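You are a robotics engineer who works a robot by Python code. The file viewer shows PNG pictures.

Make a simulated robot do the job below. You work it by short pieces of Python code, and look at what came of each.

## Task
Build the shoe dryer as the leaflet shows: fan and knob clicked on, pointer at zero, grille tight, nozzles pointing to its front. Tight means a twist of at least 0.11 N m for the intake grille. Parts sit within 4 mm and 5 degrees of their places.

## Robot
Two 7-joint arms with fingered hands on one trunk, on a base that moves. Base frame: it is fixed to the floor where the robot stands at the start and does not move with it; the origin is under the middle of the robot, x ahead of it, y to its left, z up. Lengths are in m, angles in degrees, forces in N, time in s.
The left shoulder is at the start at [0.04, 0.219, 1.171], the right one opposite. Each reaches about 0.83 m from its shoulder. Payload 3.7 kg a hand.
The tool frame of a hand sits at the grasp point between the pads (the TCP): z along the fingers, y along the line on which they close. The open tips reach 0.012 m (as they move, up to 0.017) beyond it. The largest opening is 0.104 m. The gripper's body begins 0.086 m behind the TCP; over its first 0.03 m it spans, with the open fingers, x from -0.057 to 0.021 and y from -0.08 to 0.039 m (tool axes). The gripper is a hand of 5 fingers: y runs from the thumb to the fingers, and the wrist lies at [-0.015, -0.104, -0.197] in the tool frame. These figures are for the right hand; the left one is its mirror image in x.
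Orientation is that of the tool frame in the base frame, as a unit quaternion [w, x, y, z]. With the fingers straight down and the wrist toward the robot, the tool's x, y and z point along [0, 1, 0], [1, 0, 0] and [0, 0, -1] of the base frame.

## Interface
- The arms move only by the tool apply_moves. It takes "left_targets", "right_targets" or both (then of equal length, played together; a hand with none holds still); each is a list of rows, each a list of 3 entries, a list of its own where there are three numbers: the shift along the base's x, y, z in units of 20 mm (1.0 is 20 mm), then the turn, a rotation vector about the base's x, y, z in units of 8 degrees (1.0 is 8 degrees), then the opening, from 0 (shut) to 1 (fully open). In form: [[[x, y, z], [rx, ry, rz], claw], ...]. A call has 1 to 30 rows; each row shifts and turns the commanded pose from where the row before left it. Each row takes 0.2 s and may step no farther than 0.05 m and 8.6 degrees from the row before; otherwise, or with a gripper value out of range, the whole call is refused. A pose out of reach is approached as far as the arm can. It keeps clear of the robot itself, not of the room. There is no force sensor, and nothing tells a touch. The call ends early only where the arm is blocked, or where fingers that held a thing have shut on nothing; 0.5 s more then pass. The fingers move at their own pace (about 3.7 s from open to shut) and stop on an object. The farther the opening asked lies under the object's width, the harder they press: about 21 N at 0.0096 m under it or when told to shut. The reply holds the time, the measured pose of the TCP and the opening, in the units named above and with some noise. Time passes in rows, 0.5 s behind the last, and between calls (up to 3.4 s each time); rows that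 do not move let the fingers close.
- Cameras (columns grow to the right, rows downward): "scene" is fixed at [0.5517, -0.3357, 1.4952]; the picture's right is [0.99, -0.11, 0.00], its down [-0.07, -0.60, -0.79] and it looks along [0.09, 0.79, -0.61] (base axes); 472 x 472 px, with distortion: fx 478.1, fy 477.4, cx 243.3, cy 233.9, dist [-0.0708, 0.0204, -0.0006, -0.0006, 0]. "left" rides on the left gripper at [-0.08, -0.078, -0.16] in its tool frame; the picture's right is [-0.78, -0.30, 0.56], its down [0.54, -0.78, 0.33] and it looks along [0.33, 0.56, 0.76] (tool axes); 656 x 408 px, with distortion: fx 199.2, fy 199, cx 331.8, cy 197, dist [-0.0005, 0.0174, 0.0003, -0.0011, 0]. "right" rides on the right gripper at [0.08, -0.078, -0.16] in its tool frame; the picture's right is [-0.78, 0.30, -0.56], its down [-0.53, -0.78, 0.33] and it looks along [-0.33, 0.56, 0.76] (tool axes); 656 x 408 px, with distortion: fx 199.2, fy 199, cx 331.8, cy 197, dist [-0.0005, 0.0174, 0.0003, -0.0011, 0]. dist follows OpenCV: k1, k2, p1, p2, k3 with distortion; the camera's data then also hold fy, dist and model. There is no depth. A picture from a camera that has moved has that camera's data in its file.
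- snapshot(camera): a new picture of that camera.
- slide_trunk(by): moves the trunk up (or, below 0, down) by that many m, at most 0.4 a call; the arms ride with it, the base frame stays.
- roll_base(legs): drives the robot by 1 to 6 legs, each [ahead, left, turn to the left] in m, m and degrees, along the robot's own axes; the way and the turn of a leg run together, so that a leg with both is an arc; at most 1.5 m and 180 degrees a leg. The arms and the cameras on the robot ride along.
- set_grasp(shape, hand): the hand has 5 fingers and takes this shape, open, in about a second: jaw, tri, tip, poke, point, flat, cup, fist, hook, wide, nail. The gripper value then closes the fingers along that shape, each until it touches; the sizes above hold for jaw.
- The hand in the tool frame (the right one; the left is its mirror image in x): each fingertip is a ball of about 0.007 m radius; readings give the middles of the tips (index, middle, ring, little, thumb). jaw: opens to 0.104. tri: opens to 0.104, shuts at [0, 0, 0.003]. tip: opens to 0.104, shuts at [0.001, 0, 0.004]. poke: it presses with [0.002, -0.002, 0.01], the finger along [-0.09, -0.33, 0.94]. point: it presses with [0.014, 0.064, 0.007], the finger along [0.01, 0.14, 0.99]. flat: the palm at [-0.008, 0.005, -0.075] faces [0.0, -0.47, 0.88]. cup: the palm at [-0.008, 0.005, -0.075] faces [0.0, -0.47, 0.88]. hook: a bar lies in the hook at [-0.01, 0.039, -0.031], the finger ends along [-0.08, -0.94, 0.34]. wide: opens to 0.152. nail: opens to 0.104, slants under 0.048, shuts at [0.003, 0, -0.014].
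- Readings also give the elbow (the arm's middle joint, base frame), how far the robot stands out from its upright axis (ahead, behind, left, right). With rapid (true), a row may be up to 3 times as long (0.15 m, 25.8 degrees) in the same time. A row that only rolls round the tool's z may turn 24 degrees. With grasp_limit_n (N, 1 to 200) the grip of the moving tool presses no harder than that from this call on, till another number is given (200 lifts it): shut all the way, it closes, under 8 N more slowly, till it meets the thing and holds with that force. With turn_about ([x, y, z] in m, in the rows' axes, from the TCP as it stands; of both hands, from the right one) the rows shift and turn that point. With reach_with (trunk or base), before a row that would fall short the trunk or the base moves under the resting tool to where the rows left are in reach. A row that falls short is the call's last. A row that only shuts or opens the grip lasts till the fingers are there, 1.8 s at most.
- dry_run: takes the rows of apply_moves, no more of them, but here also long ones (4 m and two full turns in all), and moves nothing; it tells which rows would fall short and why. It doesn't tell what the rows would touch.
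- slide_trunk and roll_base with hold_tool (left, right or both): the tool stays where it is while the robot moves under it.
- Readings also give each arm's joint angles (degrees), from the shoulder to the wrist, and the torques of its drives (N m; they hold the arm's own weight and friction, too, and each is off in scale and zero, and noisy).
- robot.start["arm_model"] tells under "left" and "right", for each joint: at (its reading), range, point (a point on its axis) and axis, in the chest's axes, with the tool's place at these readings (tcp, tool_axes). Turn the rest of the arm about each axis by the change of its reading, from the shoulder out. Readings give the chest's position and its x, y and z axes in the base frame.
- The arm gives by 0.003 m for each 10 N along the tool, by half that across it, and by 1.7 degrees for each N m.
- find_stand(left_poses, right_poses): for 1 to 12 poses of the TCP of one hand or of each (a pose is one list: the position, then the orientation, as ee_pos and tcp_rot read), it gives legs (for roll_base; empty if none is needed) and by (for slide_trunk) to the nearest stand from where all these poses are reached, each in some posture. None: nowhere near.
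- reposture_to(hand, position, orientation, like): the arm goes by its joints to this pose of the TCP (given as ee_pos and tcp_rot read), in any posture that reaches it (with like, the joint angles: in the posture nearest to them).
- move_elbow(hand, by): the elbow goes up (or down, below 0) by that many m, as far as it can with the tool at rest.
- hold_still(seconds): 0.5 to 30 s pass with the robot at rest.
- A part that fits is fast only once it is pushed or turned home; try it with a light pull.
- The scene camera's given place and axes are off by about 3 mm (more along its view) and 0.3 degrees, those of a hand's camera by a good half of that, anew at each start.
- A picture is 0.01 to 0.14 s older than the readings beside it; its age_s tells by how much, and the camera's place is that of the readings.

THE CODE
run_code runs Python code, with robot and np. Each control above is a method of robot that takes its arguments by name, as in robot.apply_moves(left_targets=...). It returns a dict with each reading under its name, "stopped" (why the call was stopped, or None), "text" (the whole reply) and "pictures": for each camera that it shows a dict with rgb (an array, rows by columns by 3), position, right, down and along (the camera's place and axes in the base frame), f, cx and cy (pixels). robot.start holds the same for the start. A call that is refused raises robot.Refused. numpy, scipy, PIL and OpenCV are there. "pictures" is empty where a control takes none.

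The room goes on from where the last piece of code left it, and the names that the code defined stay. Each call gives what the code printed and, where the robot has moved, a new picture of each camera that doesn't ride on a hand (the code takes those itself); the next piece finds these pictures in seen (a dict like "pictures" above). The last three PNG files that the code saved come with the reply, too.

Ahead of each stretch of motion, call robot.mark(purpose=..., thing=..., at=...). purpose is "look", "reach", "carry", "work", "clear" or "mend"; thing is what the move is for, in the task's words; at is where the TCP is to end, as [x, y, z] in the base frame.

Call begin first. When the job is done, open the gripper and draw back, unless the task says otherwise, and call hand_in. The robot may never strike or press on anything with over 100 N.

Request:
begin()

```text
The code runs in /workdir/runs/start0.
time_s: 0.0
left_ee_pos: [0.3663, 0.4624, 1.1222]
left_tcp_rot: [-0.001, 0.708, 0.706, -0.001]
left_gripper_width: 0.1038
left_shape: jaw
left_fingertips: [[-0.0059, 0.0586, 0.0023], [0.0106, 0.0591, 0.0033], [0.0281, 0.0602, 0.0], [0.0432, 0.0565, -0.0192], [0.0, -0.0587, 0.0017]]
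left_joint angles: [-12.9, 80.7, 52.4, 113.1, 85.3, -94.3, 15.5]
left_joint torques: [4.94, 11.45, 5.47, -1.13, -0.08, 0.45, 0.06]
left_elbow: [0.0425, 0.538, 1.1326]
right_ee_pos: [0.4226, 0.057, 1.1494]
right_tcp_rot: [-0.001, 0.708, 0.706, -0.001]
right_gripper_width: 0.1039
right_shape: jaw
right_fingertips: [[0.0061, 0.0576, 0.0028], [-0.0099, 0.0597, 0.004], [-0.0277, 0.0592, 0.0], [-0.0441, 0.0575, -0.019], [0.0002, -0.0593, 0.002]]
right_joint angles: [112.6, 8.8, -79.4, 101.2, -102.6, 100.6, -90.0]
right_joint torques: [9.34, 0.63, 7.28, -0.85, -0.94, 0.08, -0.03]
right_elbow: [0.3286, -0.249, 1.2945]
trunk travel left (down, up): [-0.407, 0.064]
robot x, y, heading: [0.001, -0.0009, -0.0]
stands out: [0.499, 0.339, 0.599, 0.301]
chest position: [0.0008, 0.0025, 1.1695]
chest axes: [[1.0, 0.0, -0.0013], [0.0, 1.0, -0.0023], [0.0013, 0.0023, 1.0]]
at 0 s; pictures: scene
```

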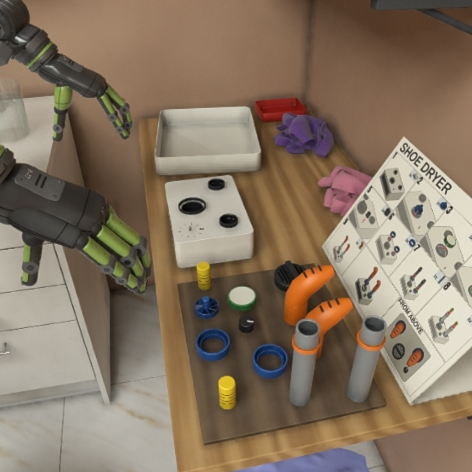

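```python
from PIL import Image
import cv2, json
print(robot.start.keys())
print(robot.start['text'])
print(robot.start['arm_model'])
pics={}
for c in ['scene','left','right']:
    r=robot.snapshot(camera=c)
    p=r['pictures'][c]; pics[c]=p
    print(c,{k:v for k,v in p.items() if k!='rgb'})
    im=Image.fromarray(p['rgb']); s=3 if c=='scene' else 2
    im.resize((im.width*s,im.height*s),Image.LANCZOS).save(f'{c}0.png')
```

```text
dict_keys(['stopped', 'text', 'time_s', 'left_ee_pos', 'left_tcp_rot', 'left_gripper_width', 'left_shape', 'left_fingertips', 'left_joint angles', 'left_joint torques', 'left_elbow', 'right_ee_pos', 'right_tcp_rot', 'right_gripper_width', 'right_shape', 'right_fingertips', 'right_joint angles', 'right_joint torques', 'right_elbow', 'trunk travel left (down, up)', 'robot x, y, heading', 'stands out', 'chest position', 'chest axes', 'pictures', 'arm_model'])
time_s: 0.0
left_ee_pos: [0.3663, 0.4624, 1.1222]
left_tcp_rot: [-0.001, 0.708, 0.706, -0.001]
left_gripper_width: 0.1038
left_shape: jaw
left_fingertips: [[-0.0059, 0.0586, 0.0023], [0.0106, 0.0591, 0.0033], [0.0281, 0.0602, 0.0], [0.0432, 0.0565, -0.0192], [0.0, -0.0587, 0.0017]]
left_joint angles: [-12.9, 80.7, 52.4, 113.1, 85.3, -94.3, 15.5]
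left_joint torques: [4.94, 11.45, 5.47, -1.13, -0.08, 0.45, 0.06]
left_elbow: [0.0425, 0.538, 1.1326]
right_ee_pos: [0.4226, 0.057, 1.1494]
right_tcp_rot: [-0.001, 0.708, 0.706, -0.001]
right_gripper_width: 0.1039
right_shape: jaw
right_fingertips: [[0.0061, 0.0576, 0.0028], [-0.0099, 0.0597, 0.004], [-0.0277, 0.0592, 0.0], [-0.0441, 0.0575, -0.019], [0.0002, -0.0593, 0.002]]
right_joint angles: [112.6, 8.8, -79.4, 101.2, -102.6, 100.6, -90.0]
right_joint torques: [9.34, 0.63, 7.28, -0.85, -0.94, 0.08, -0.03]
right_elbow: [0.3286, -0.249, 1.2945]
trunk travel left (down, up): [-0.407, 0.064]
robot x, y, heading: [0.001, -0.0009, -0.0]
stands out: [0.499, 0.339, 0.599, 0.301]
chest position: [0.0008, 0.0025, 1.1695]
chest axes: [[1.0, 0.0, -0.0013], [0.0, 1.0, -0.0023], [0.0013, 0.0023, 1.0]]
{'left': {'at': [-12.88, 80.66, 52.4, 113.09, 85.25, -94.31, 15.54], 'range': [[-66.0, 170.0], [-23.0, 147.0], [-147.0, 147.0], [2.0, 144.0], [-164.0, 164.0], [-115.0, 115.0], [-172.0, 172.0]], 'point': [[0.0385, 0.1479, 0.001], [0.0385, 0.2164, 0.0011], [0.035, 0.3104, -0.0137], [0.0424, 0.5321, -0.0358], [0.1153, 0.5259, 0.0261], [0.2588, 0.4722, 0.1532], [0.292, 0.4723, 0.1093]], 'axis': [[0.0, -1.0, -0.0023], [0.9751, 0.0005, -0.2216], [0.036, -0.9871, 0.156], [0.6392, -0.0973, -0.7629], [-0.7208, 0.2701, -0.6384], [-0.2143, -0.9627, -0.1653], [-0.6031, -0.0027, 0.7976]], 'slides': [False, False, False, False, False, False, False], 'tcp': [0.3636, 0.4579, -0.044], 'tool_axes': [[0.0006, 1.0, 0.0039], [1.0, -0.0006, 0.0017], [0.0017, 0.0039, -1.0]]}, 'right': {'at': [112.56, 8.82, -79.41, 101.22, -102.61, 100.64, -90.03], 'range': [[-66.0, 170.0], [-23.0, 147.0], [-147.0, 147.0], [2.0, 144.0], [-164.0, 164.0], [-115.0, 115.0], [-172.0, 172.0]], 'point': [[0.0385, -0.1533, 0.0003],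 [0.0385, -0.2218, 0.0001], [0.1253, -0.2365, 0.0363], [0.3291, -0.2513, 0.1253], [0.337, -0.1585, 0.1478], [0.315, 0.037, 0.178], [0.3481, 0.0372, 0.1341]], 'axis': [[0.0, -1.0, -0.0023], [0.3849, 0.0021, -0.9229], [0.912, -0.1542, 0.38], [-0.4044, -0.1837, 0.896], [-0.1104, 0.9823, 0.1515], [-0.7977, 0.0034, -0.603], [0.603, 0.003, -0.7977]], 'slides': [False, False, False, False, False, False, False], 'tcp': [0.4197, 0.0528, -0.019], 'tool_axes': [[0.0004, 1.0, 0.004], [1.0, -0.0004, 0.0015], [0.0015, 0.004, -1.0]]}}
scene {'position': array([ 0.5517, -0.3357,  1.4952]), 'right': array([ 0.9942, -0.108 ,  0.    ]), 'down': array([-0.0656, -0.6034, -0.7947]), 'along': array([ 0.0858,  0.7901, -0.607 ]), 'f': 478.1, 'cx': 243.3, 'cy': 233.9, 'fy': 477.4, 'dist': array([-0.0708,  0.0204, -0.0006, -0.0006,  0.    ]), 'model': 'radial', 'age_s': 0.108}
left {'position': array([0.2882, 0.3833, 1.2835]), 'right': array([-0.2976, -0.7761, -0.556 ]), 'down': array([-0.7763,  0.5356, -0.3322]), 'along': array([ 0.5557,  0.3328, -0.7619]), 'f': 199.2, 'cx': 331.8, 'cy': 197.0, 'fy': 199.0, 'dist': array([-0.0005,  0.0174,  0.0003, -0.0011,  0.    ]), 'model': 'radial', 'age_s': 0.099}
right {'position': array([0.3445, 0.139 , 1.3083]), 'right': array([ 0.2967, -0.7758,  0.5568]), 'down': array([-0.7774, -0.5349, -0.3309]), 'along': array([ 0.5545, -0.3347, -0.7619]), 'f': 199.2, 'cx': 331.8, 'cy': 197.0, 'fy': 199.0, 'dist': array([-0.0005,  0.0174,  0.0003, -0.0011,  0.    ]), 'model': 'radial', 'age_s': 0.1}
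at 0 s; pictures: scene0.png, left0.png, right0.png
```

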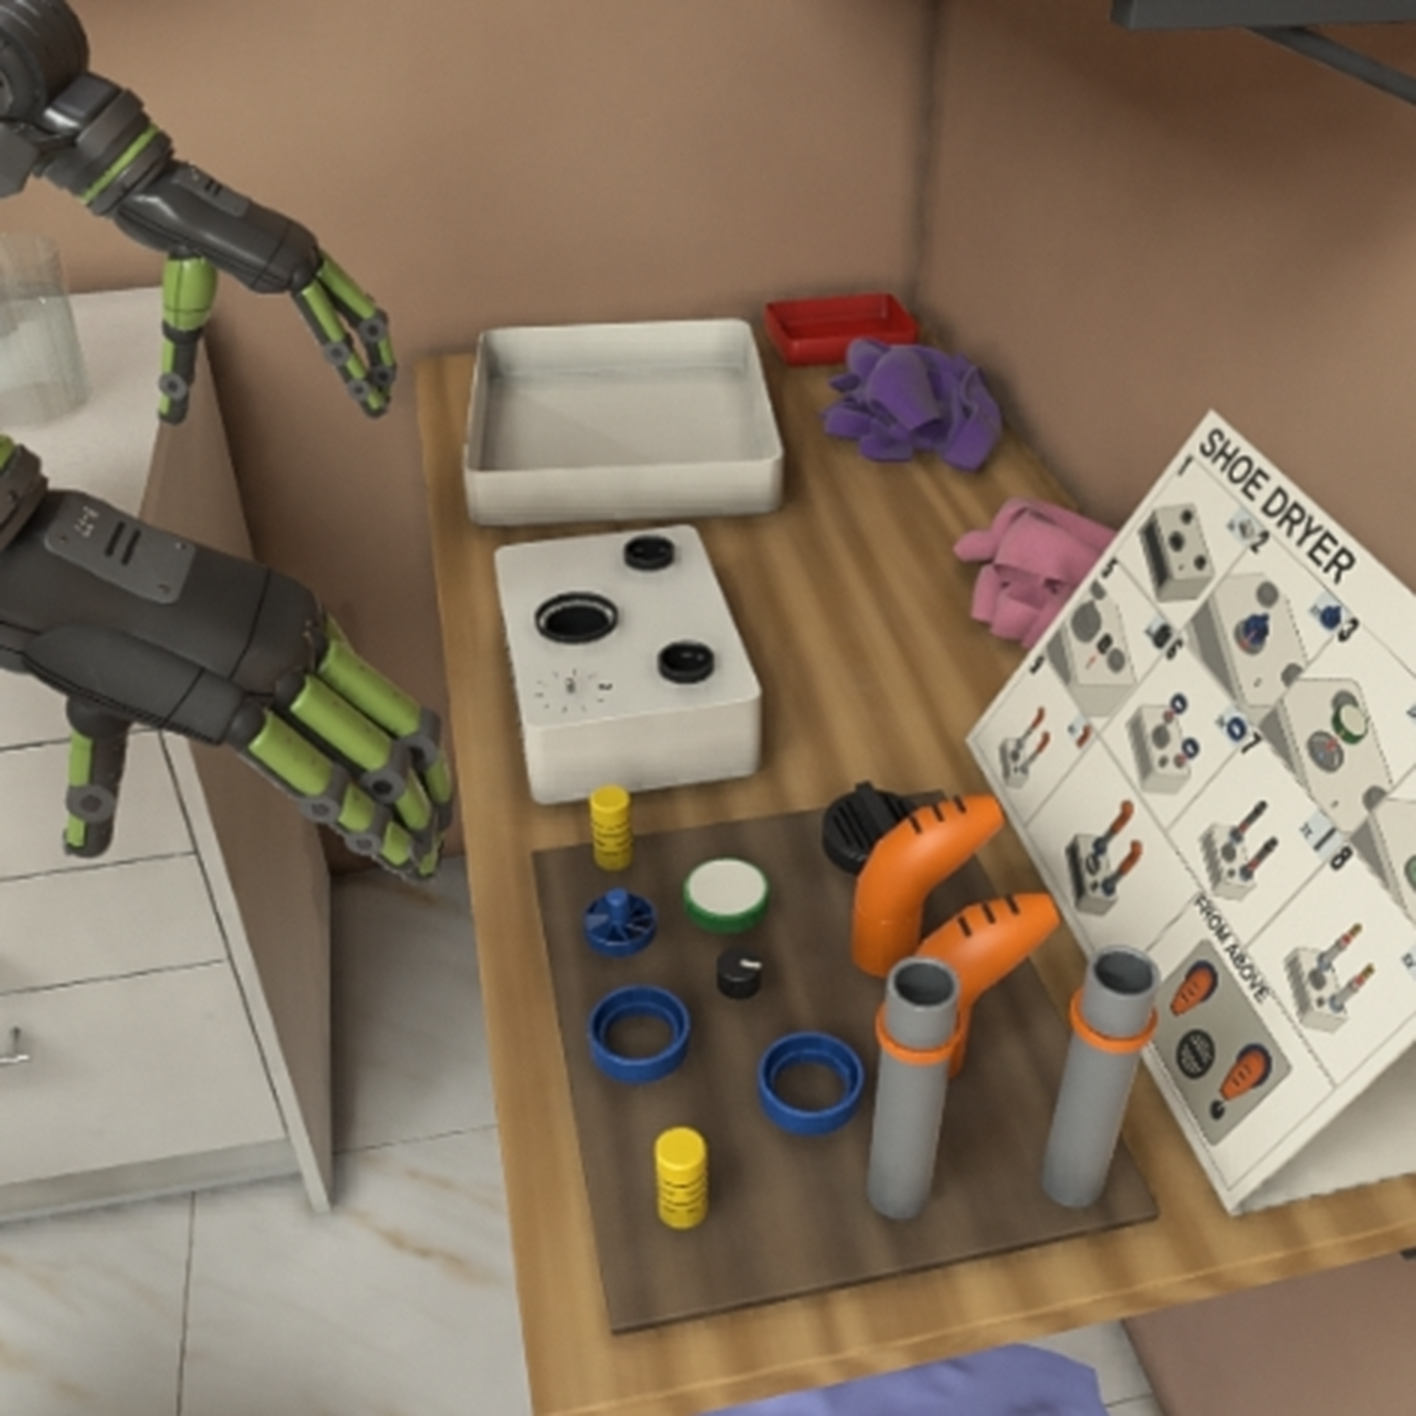

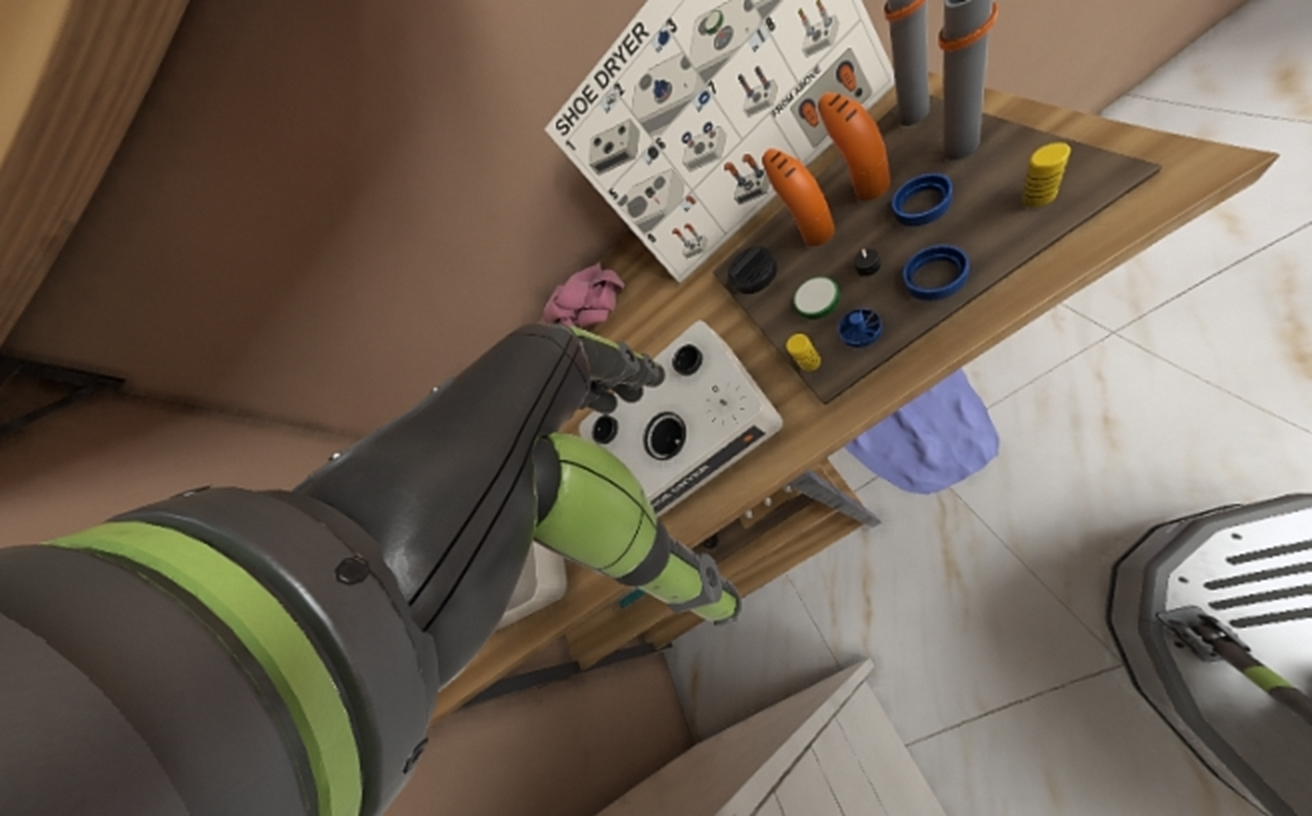

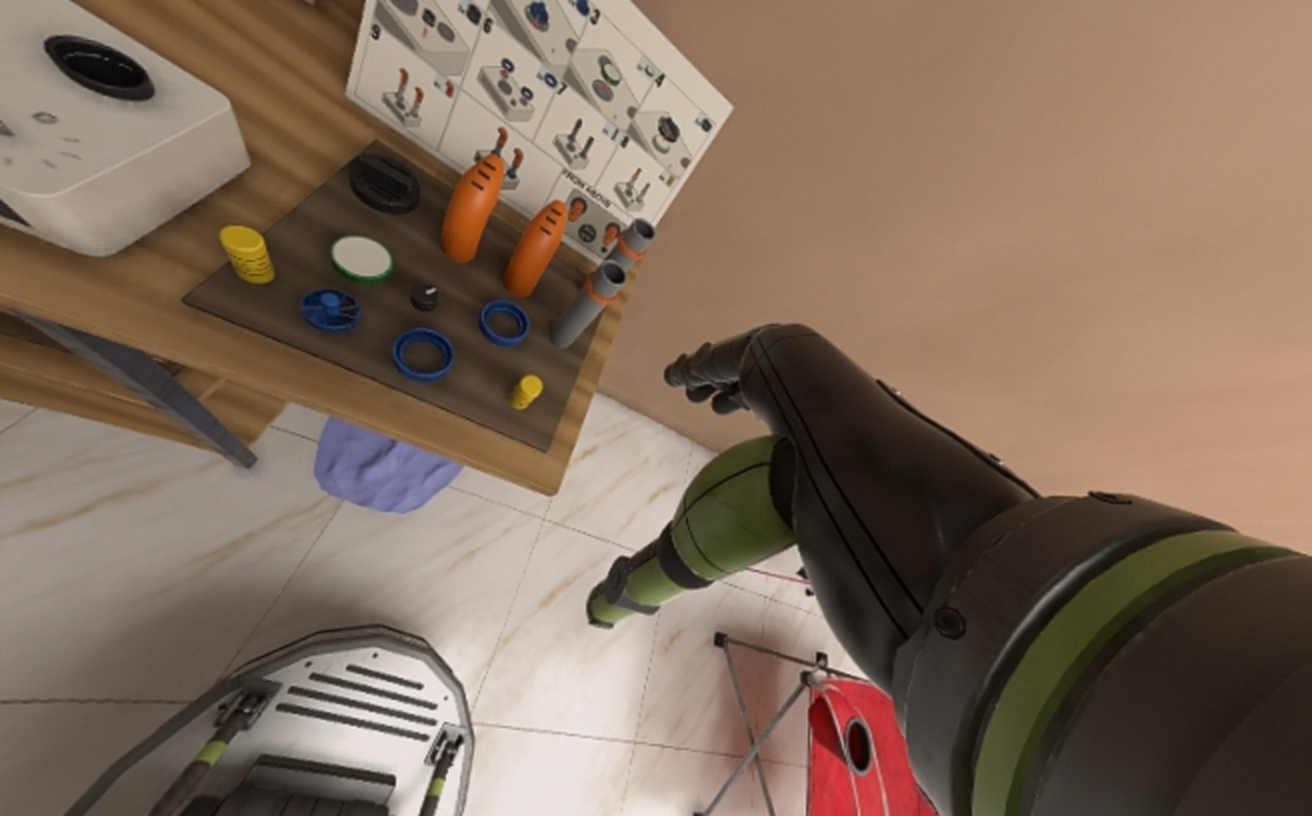

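```python
def avg_snap(c,n=8):
    acc=None; P=[]
    for i in range(n):
        p=robot.snapshot(camera=c)['pictures'][c]
        P.append(p)
    q=dict(P[-1]); q['rgb']=np.clip(np.mean([p['rgb'].astype(float) for p in P],0)+.5,0,255).astype(np.uint8)
    for k in ['position','right','down','along']:
        q[k]=np.mean([p[k] for p in P],0)
    return q
def K(p): return np.array([[p['f'],0,p['cx']],[0,p['fy'],p['cy']],[0,0,1.]])
def Rm(p):
    R=np.array([p['right'],p['down'],p['along']],float)
    u,s,vt=np.linalg.svd(R); return u@vt
def proj(p,X):
    X=np.atleast_2d(np.array(X,float))
    Xc=(X-p['position'])@Rm(p).T
    uv,_=cv2.projectPoints(Xc.reshape(-1,1,3),np.zeros(3),np.zeros(3),K(p),np.array(p['dist'],float))
    return uv.reshape(-1,2)
def ray(p,uv):
    x=cv2.undistortPointsIter(np.array(uv,float).reshape(-1,1,2),K(p),np.array(p['dist'],float),None,None,(3,100,1e-9)).reshape(-1,2)
    d=np.c_[x,np.ones(len(x))]@Rm(p)
    d/=np.linalg.norm(d,axis=1)[:,None]
    return d if len(d)>1 else d[0]
def onz(p,uv,z):
    d=np.atleast_2d(ray(p,uv)); X=p['position']+d*((z-p['position'][2])/d[:,2])[:,None]
    return X if len(X)>1 else X[0]
def tri(obs):
    A=np.zeros((3,3));b=np.zeros(3)
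    for p,uv in obs:
        d=ray(p,uv);M=np.eye(3)-np.outer(d,d);A+=M;b+=M@p['position']
    X=np.linalg.solve(A,b)
    return X,[np.round(proj(p,X)[0]-uv,1) for p,uv in obs]
def crop(p,box,s,name,grid=0,pts=None):
    x0,y0,x1,y1=box
    im=p['rgb'] if isinstance(p,dict) else p
    M=np.array([[s,0,-x0*s],[0,s,-y0*s]],float)
    c=cv2.warpAffine(im,M,(int((x1-x0)*s),int((y1-y0)*s)),flags=cv2.INTER_CUBIC)
    if grid:
        for x in range(int(np.ceil(x0/grid))*grid,int(x1),grid):
            cv2.line(c,(int((x-x0)*s),0),(int((x-x0)*s),8),(255,255,0),1);cv2.putText(c,str(x),(int((x-x0)*s)+2,20),0,0.4,(255,255,0),1)
        for y in range(int(np.ceil(y0/grid))*grid,int(y1),grid):
            cv2.line(c,(0,int((y-y0)*s)),(8,int((y-y0)*s)),(255,255,0),1);cv2.putText(c,str(y),(10,int((y-y0)*s)+4),0,0.4,(255,255,0),1)
    if pts is not None:
        for u,v in pts:
            if abs(u)<5000 and abs(v)<5000: cv2.circle(c,(int(round((u-x0)*s)),int(round((v-y0)*s))),1,(255,0,255),-1)
    if name: Image.fromarray(c).save(name)
    return c
np.set_printoptions(precision=4,suppress=True,linewidth=160)
S0=avg_snap('scene',12);L0=avg_snap('left',12);R0=avg_snap('right',12)
print(robot.snapshot(camera='scene')['text'])
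# leaflet corners
TL,e=tri([(S0,(1212/3-.33,410/3-.33)),(L0,(546/2-.25,129/2-.25))]);print(TL,e)
BL,e=tri([(S0,(967/3-.33,741/3-.33)),(L0,(680/2-.25,281/2-.25)),(R0,(346/2-.25,93/2-.25))]);print(BL,e)
BR=onz(S0,(1233/3,1210/3),BL[2]);print(BR)
TR=TL+BR-BL;print(TR,proj(R0,TR)*2)
def rect(p,O,U,V,W,H):
    g=np.stack(np.meshgrid((np.arange(W)+.5)/W,(np.arange(H)+.5)/H),-1).reshape(-1,2)
    X=O+g[:,:1]*U+g[:,1:]*V
    uv=proj(p,X).reshape(H,W,2).astype(np.float32)
    return cv2.remap(p['rgb'],uv[...,0],uv[...,1],cv2.INTER_CUBIC)
W=1400;H=int(W*np.linalg.norm(BL-TL)/np.linalg.norm(BR-BL))
for n,p in [('S',S0),('L',L0),('R',R0)]:
    Image.fromarray(rect(p,TL,BR-BL,BL-TL,W,H)).save(f'leaf{n}.png')
```

```text
taken
[0.9697 0.5056 1.0659] [array([-0.6,  2.2]), array([-1.5, -1. ])]
[0.8201 0.4888 0.8071] [array([-1. ,  1.1]), array([-0.9, -0.1]), array([0.9, 0.1])]
[0.8728 0.0747 0.8071]
[1.0223 0.0915 1.0659] [[734.916  101.8469]]
at 0 s; pictures: leafS.png, leafL.png, leafR.png
```

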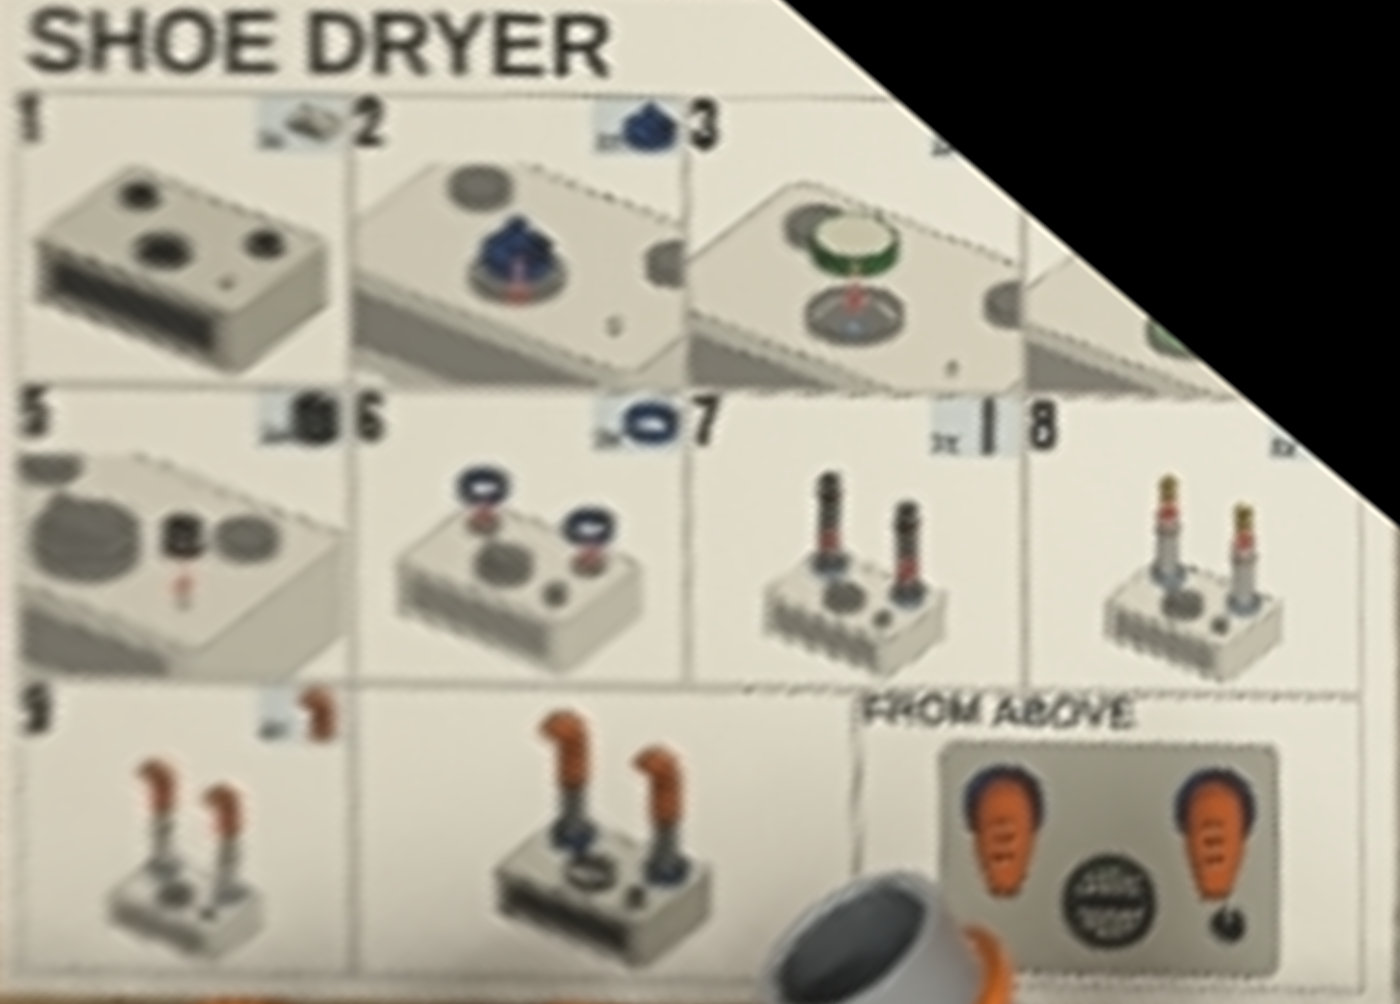

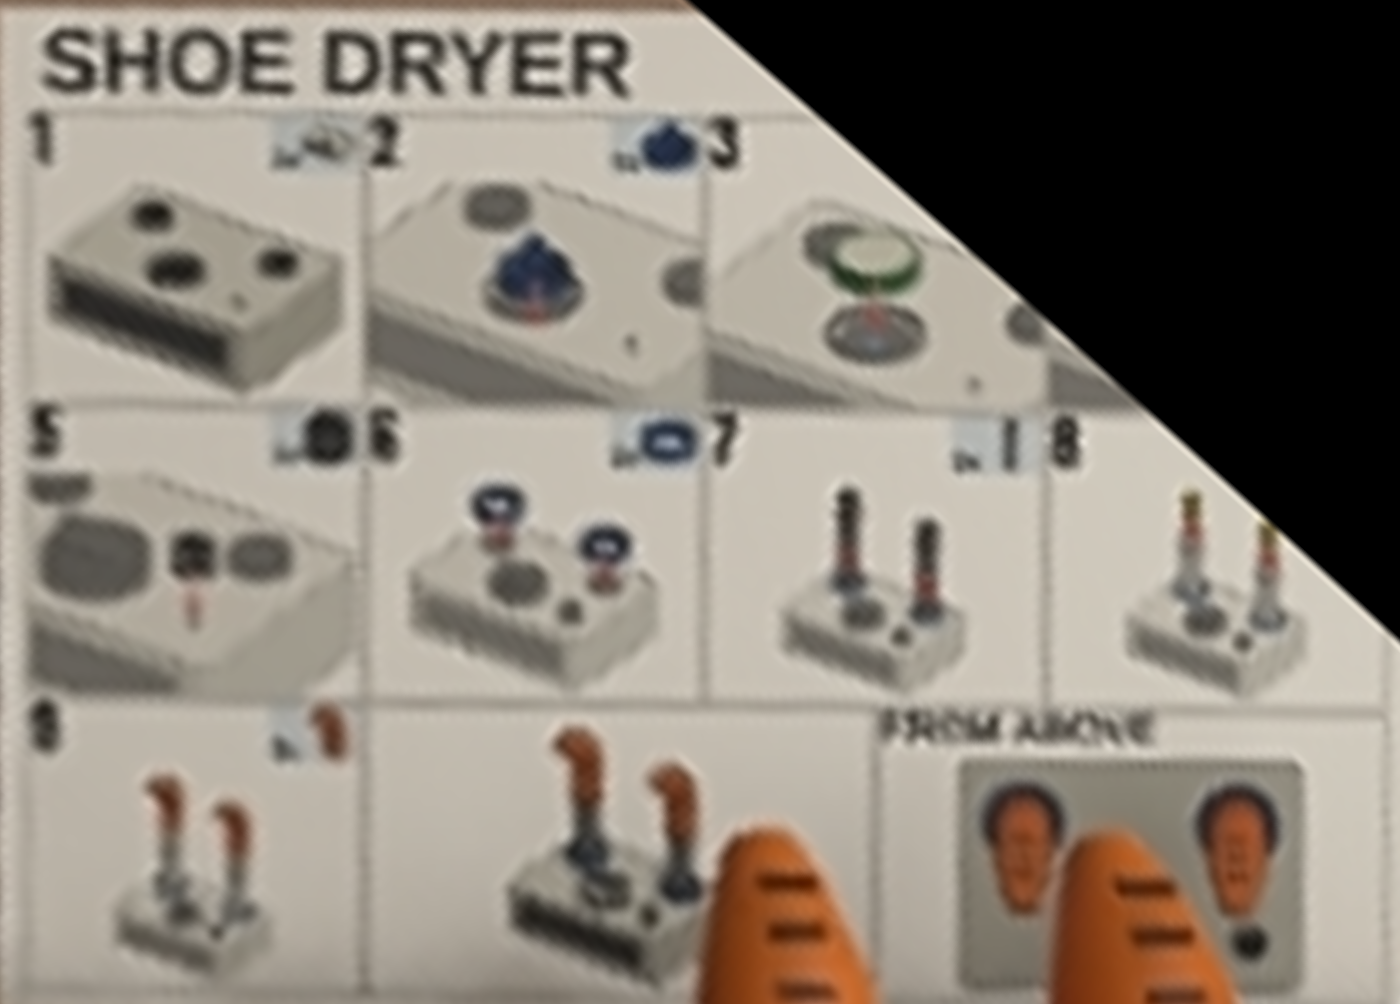

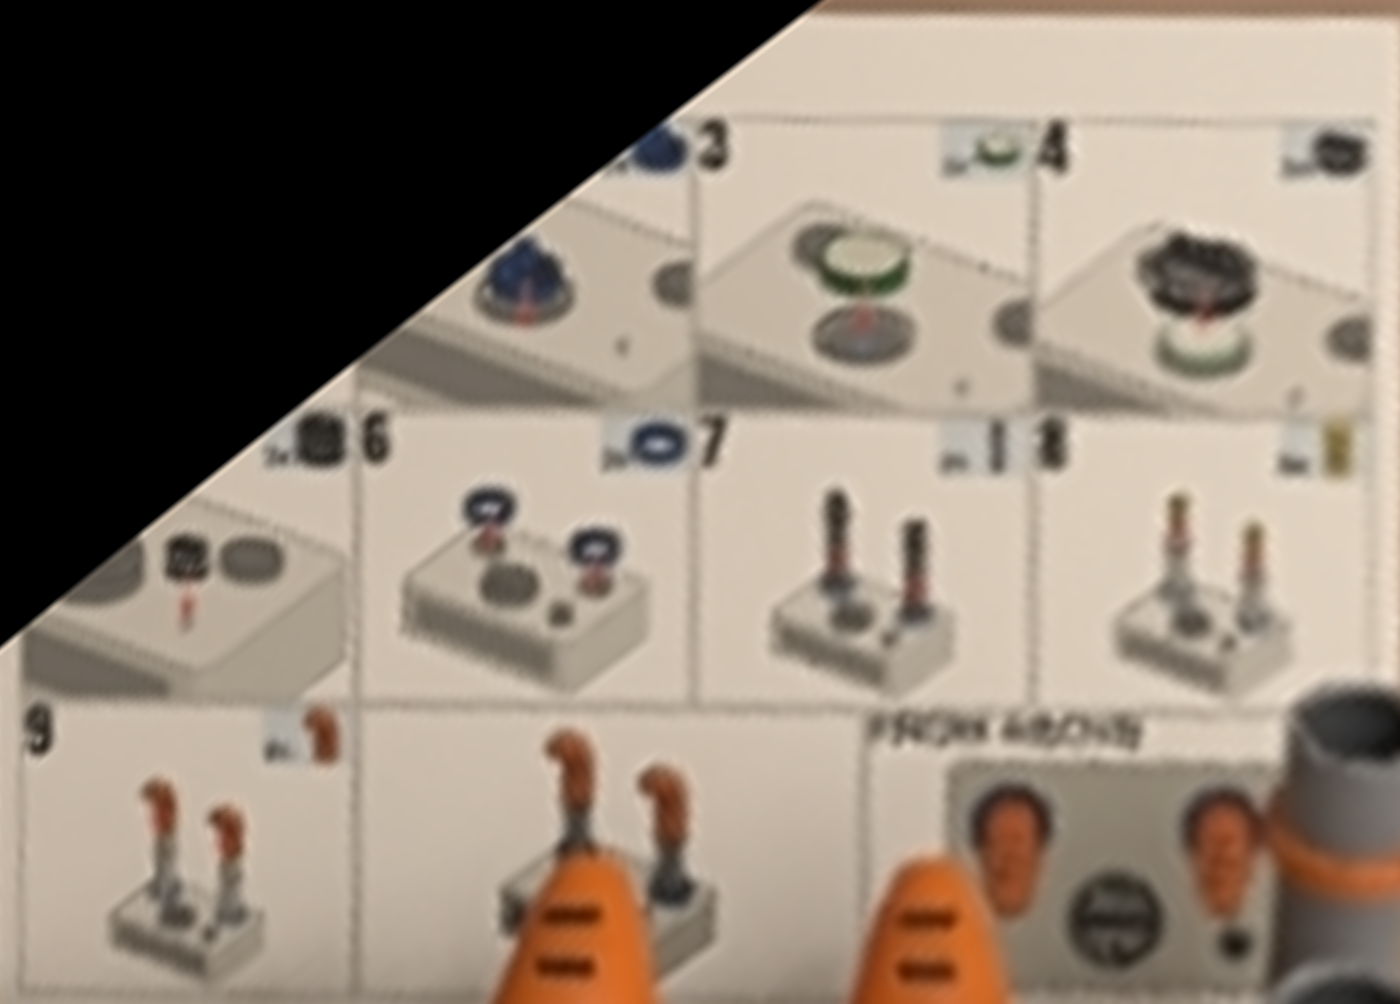

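```python
crop(S0,(155,165,275,275),10,'a.png',10)
crop(S0,(180,250,320,390),9,'b.png',10)
crop(S0,(260,250,400,420),8,'c.png',10)
```

```text
at 0 s; pictures: a.png, b.png, c.png
```

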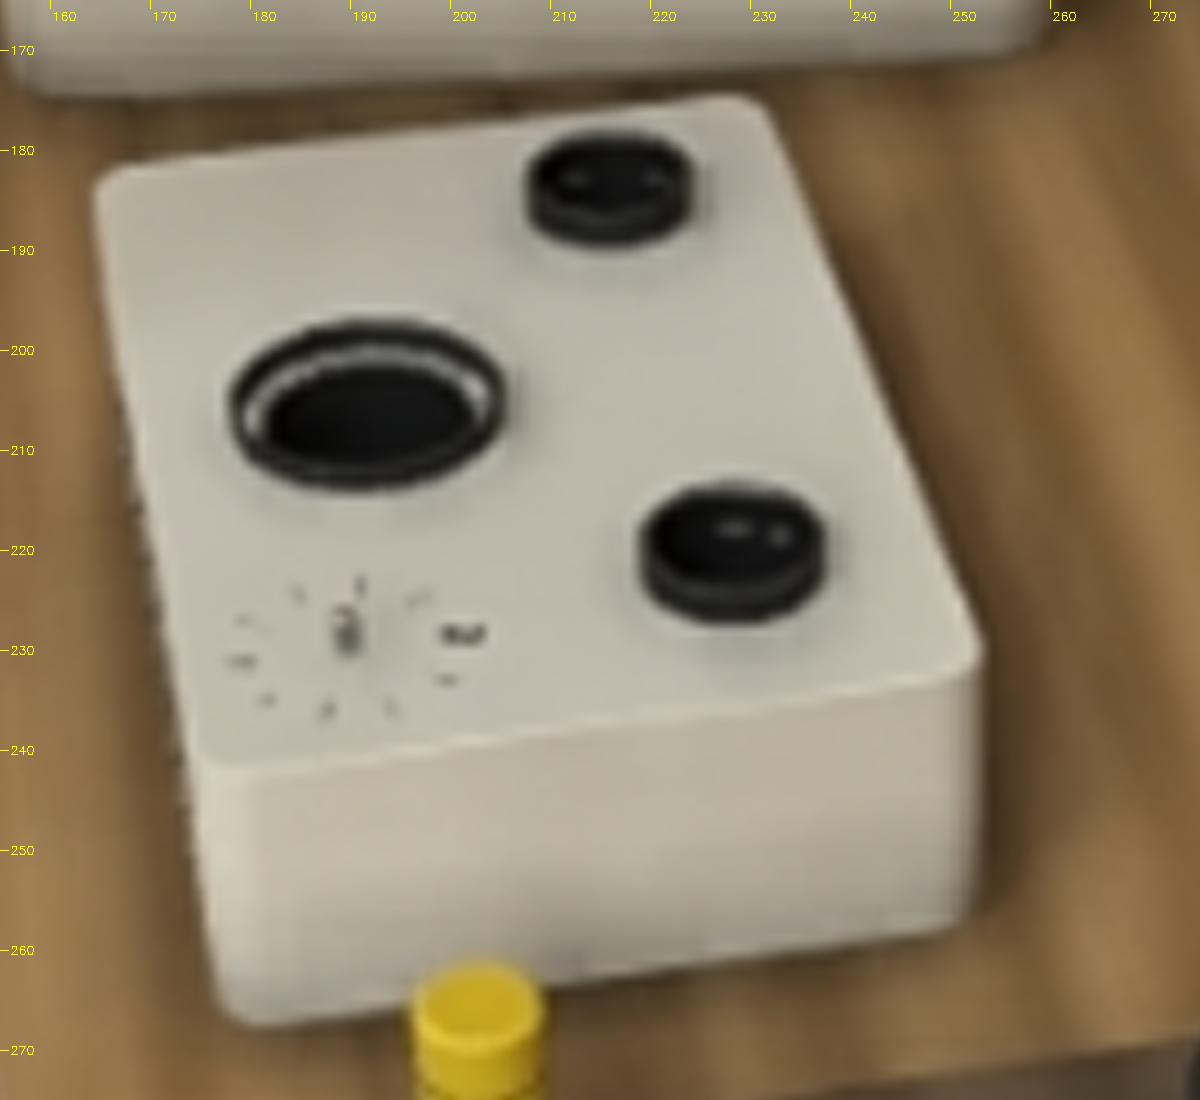

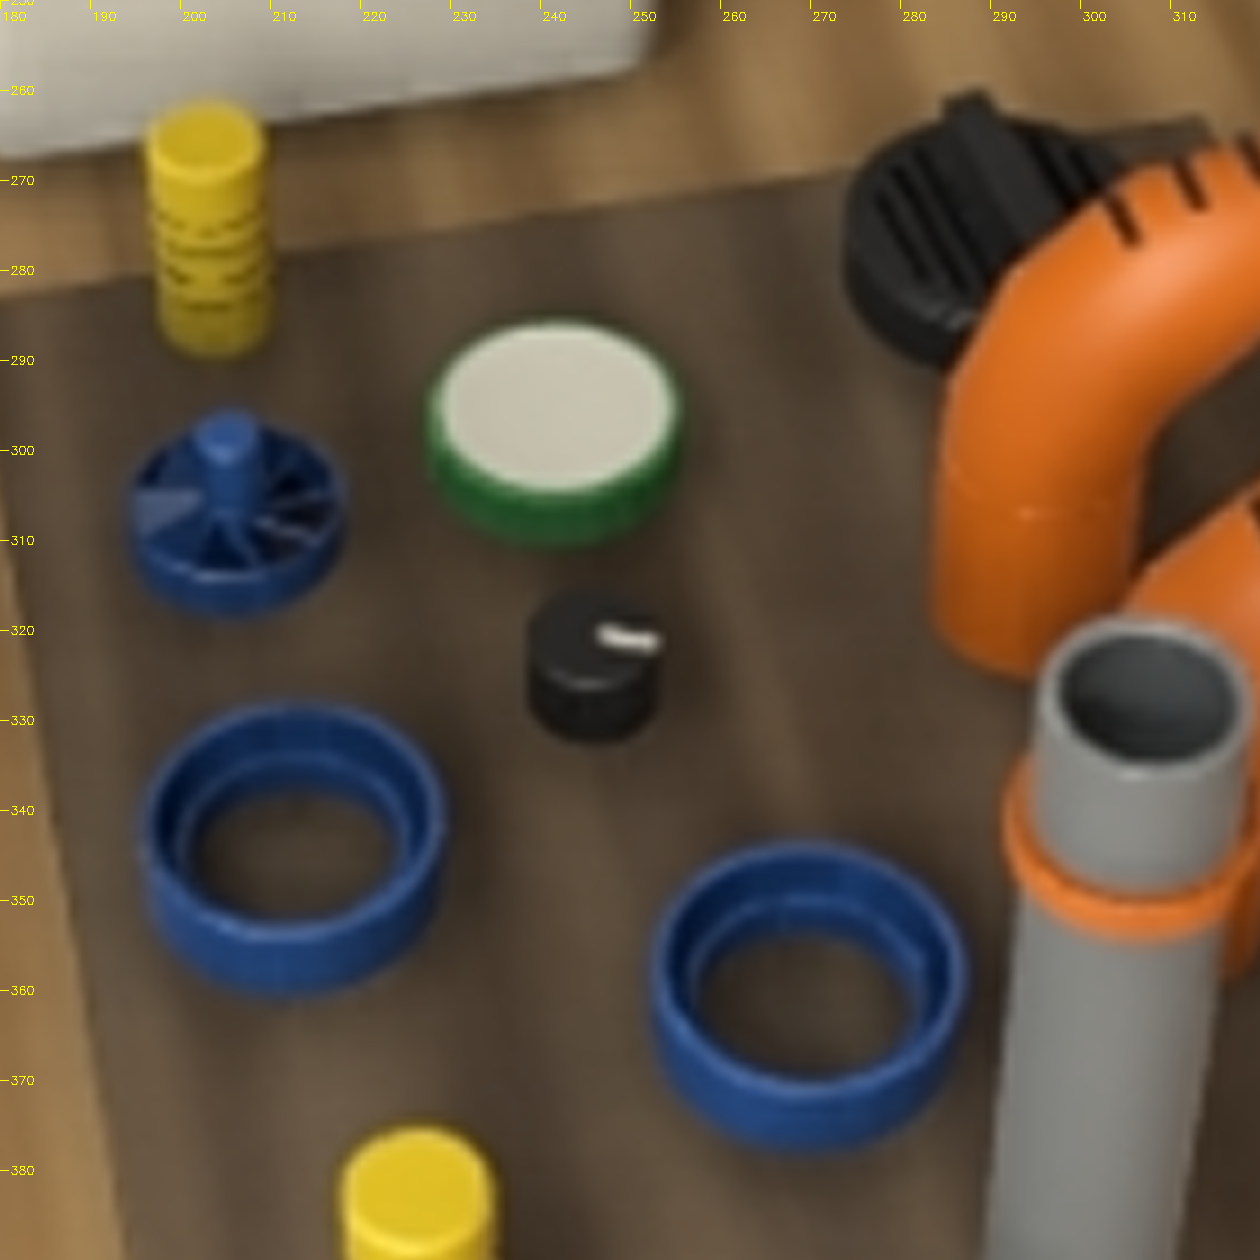

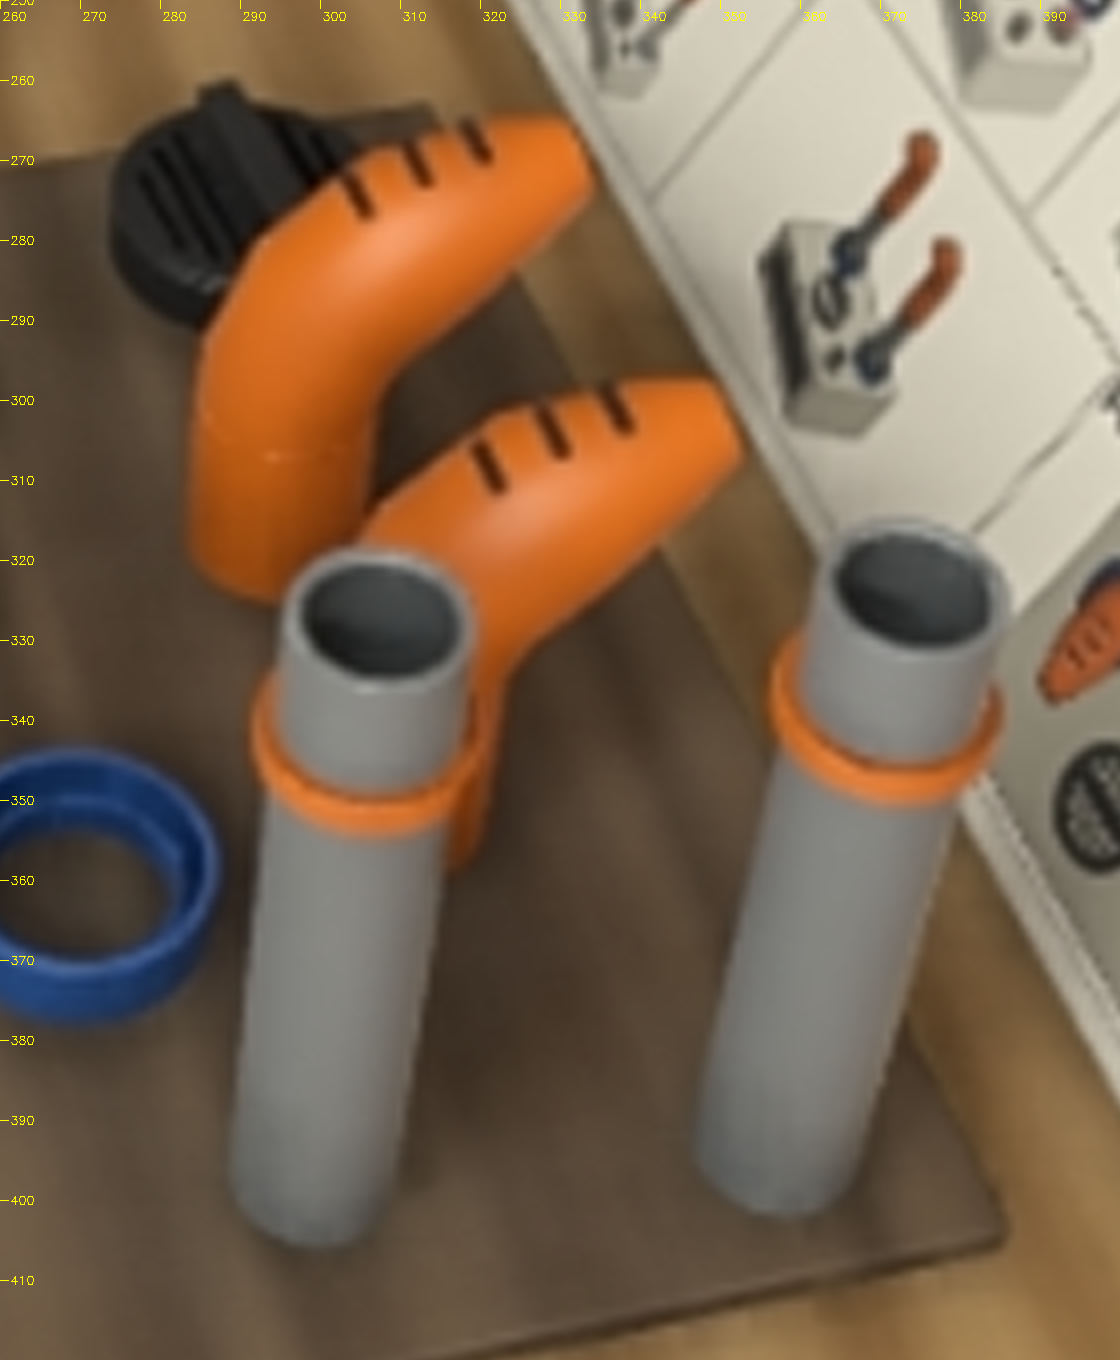

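```python
crop(L0,(280,150,400,260),10,'a.png',10)
crop(L0,(350,30,550,200),7,'b.png',10)
crop(R0,(90,60,340,230),6,'c.png',10)
```

```text
at 0 s; pictures: a.png, b.png, c.png
```

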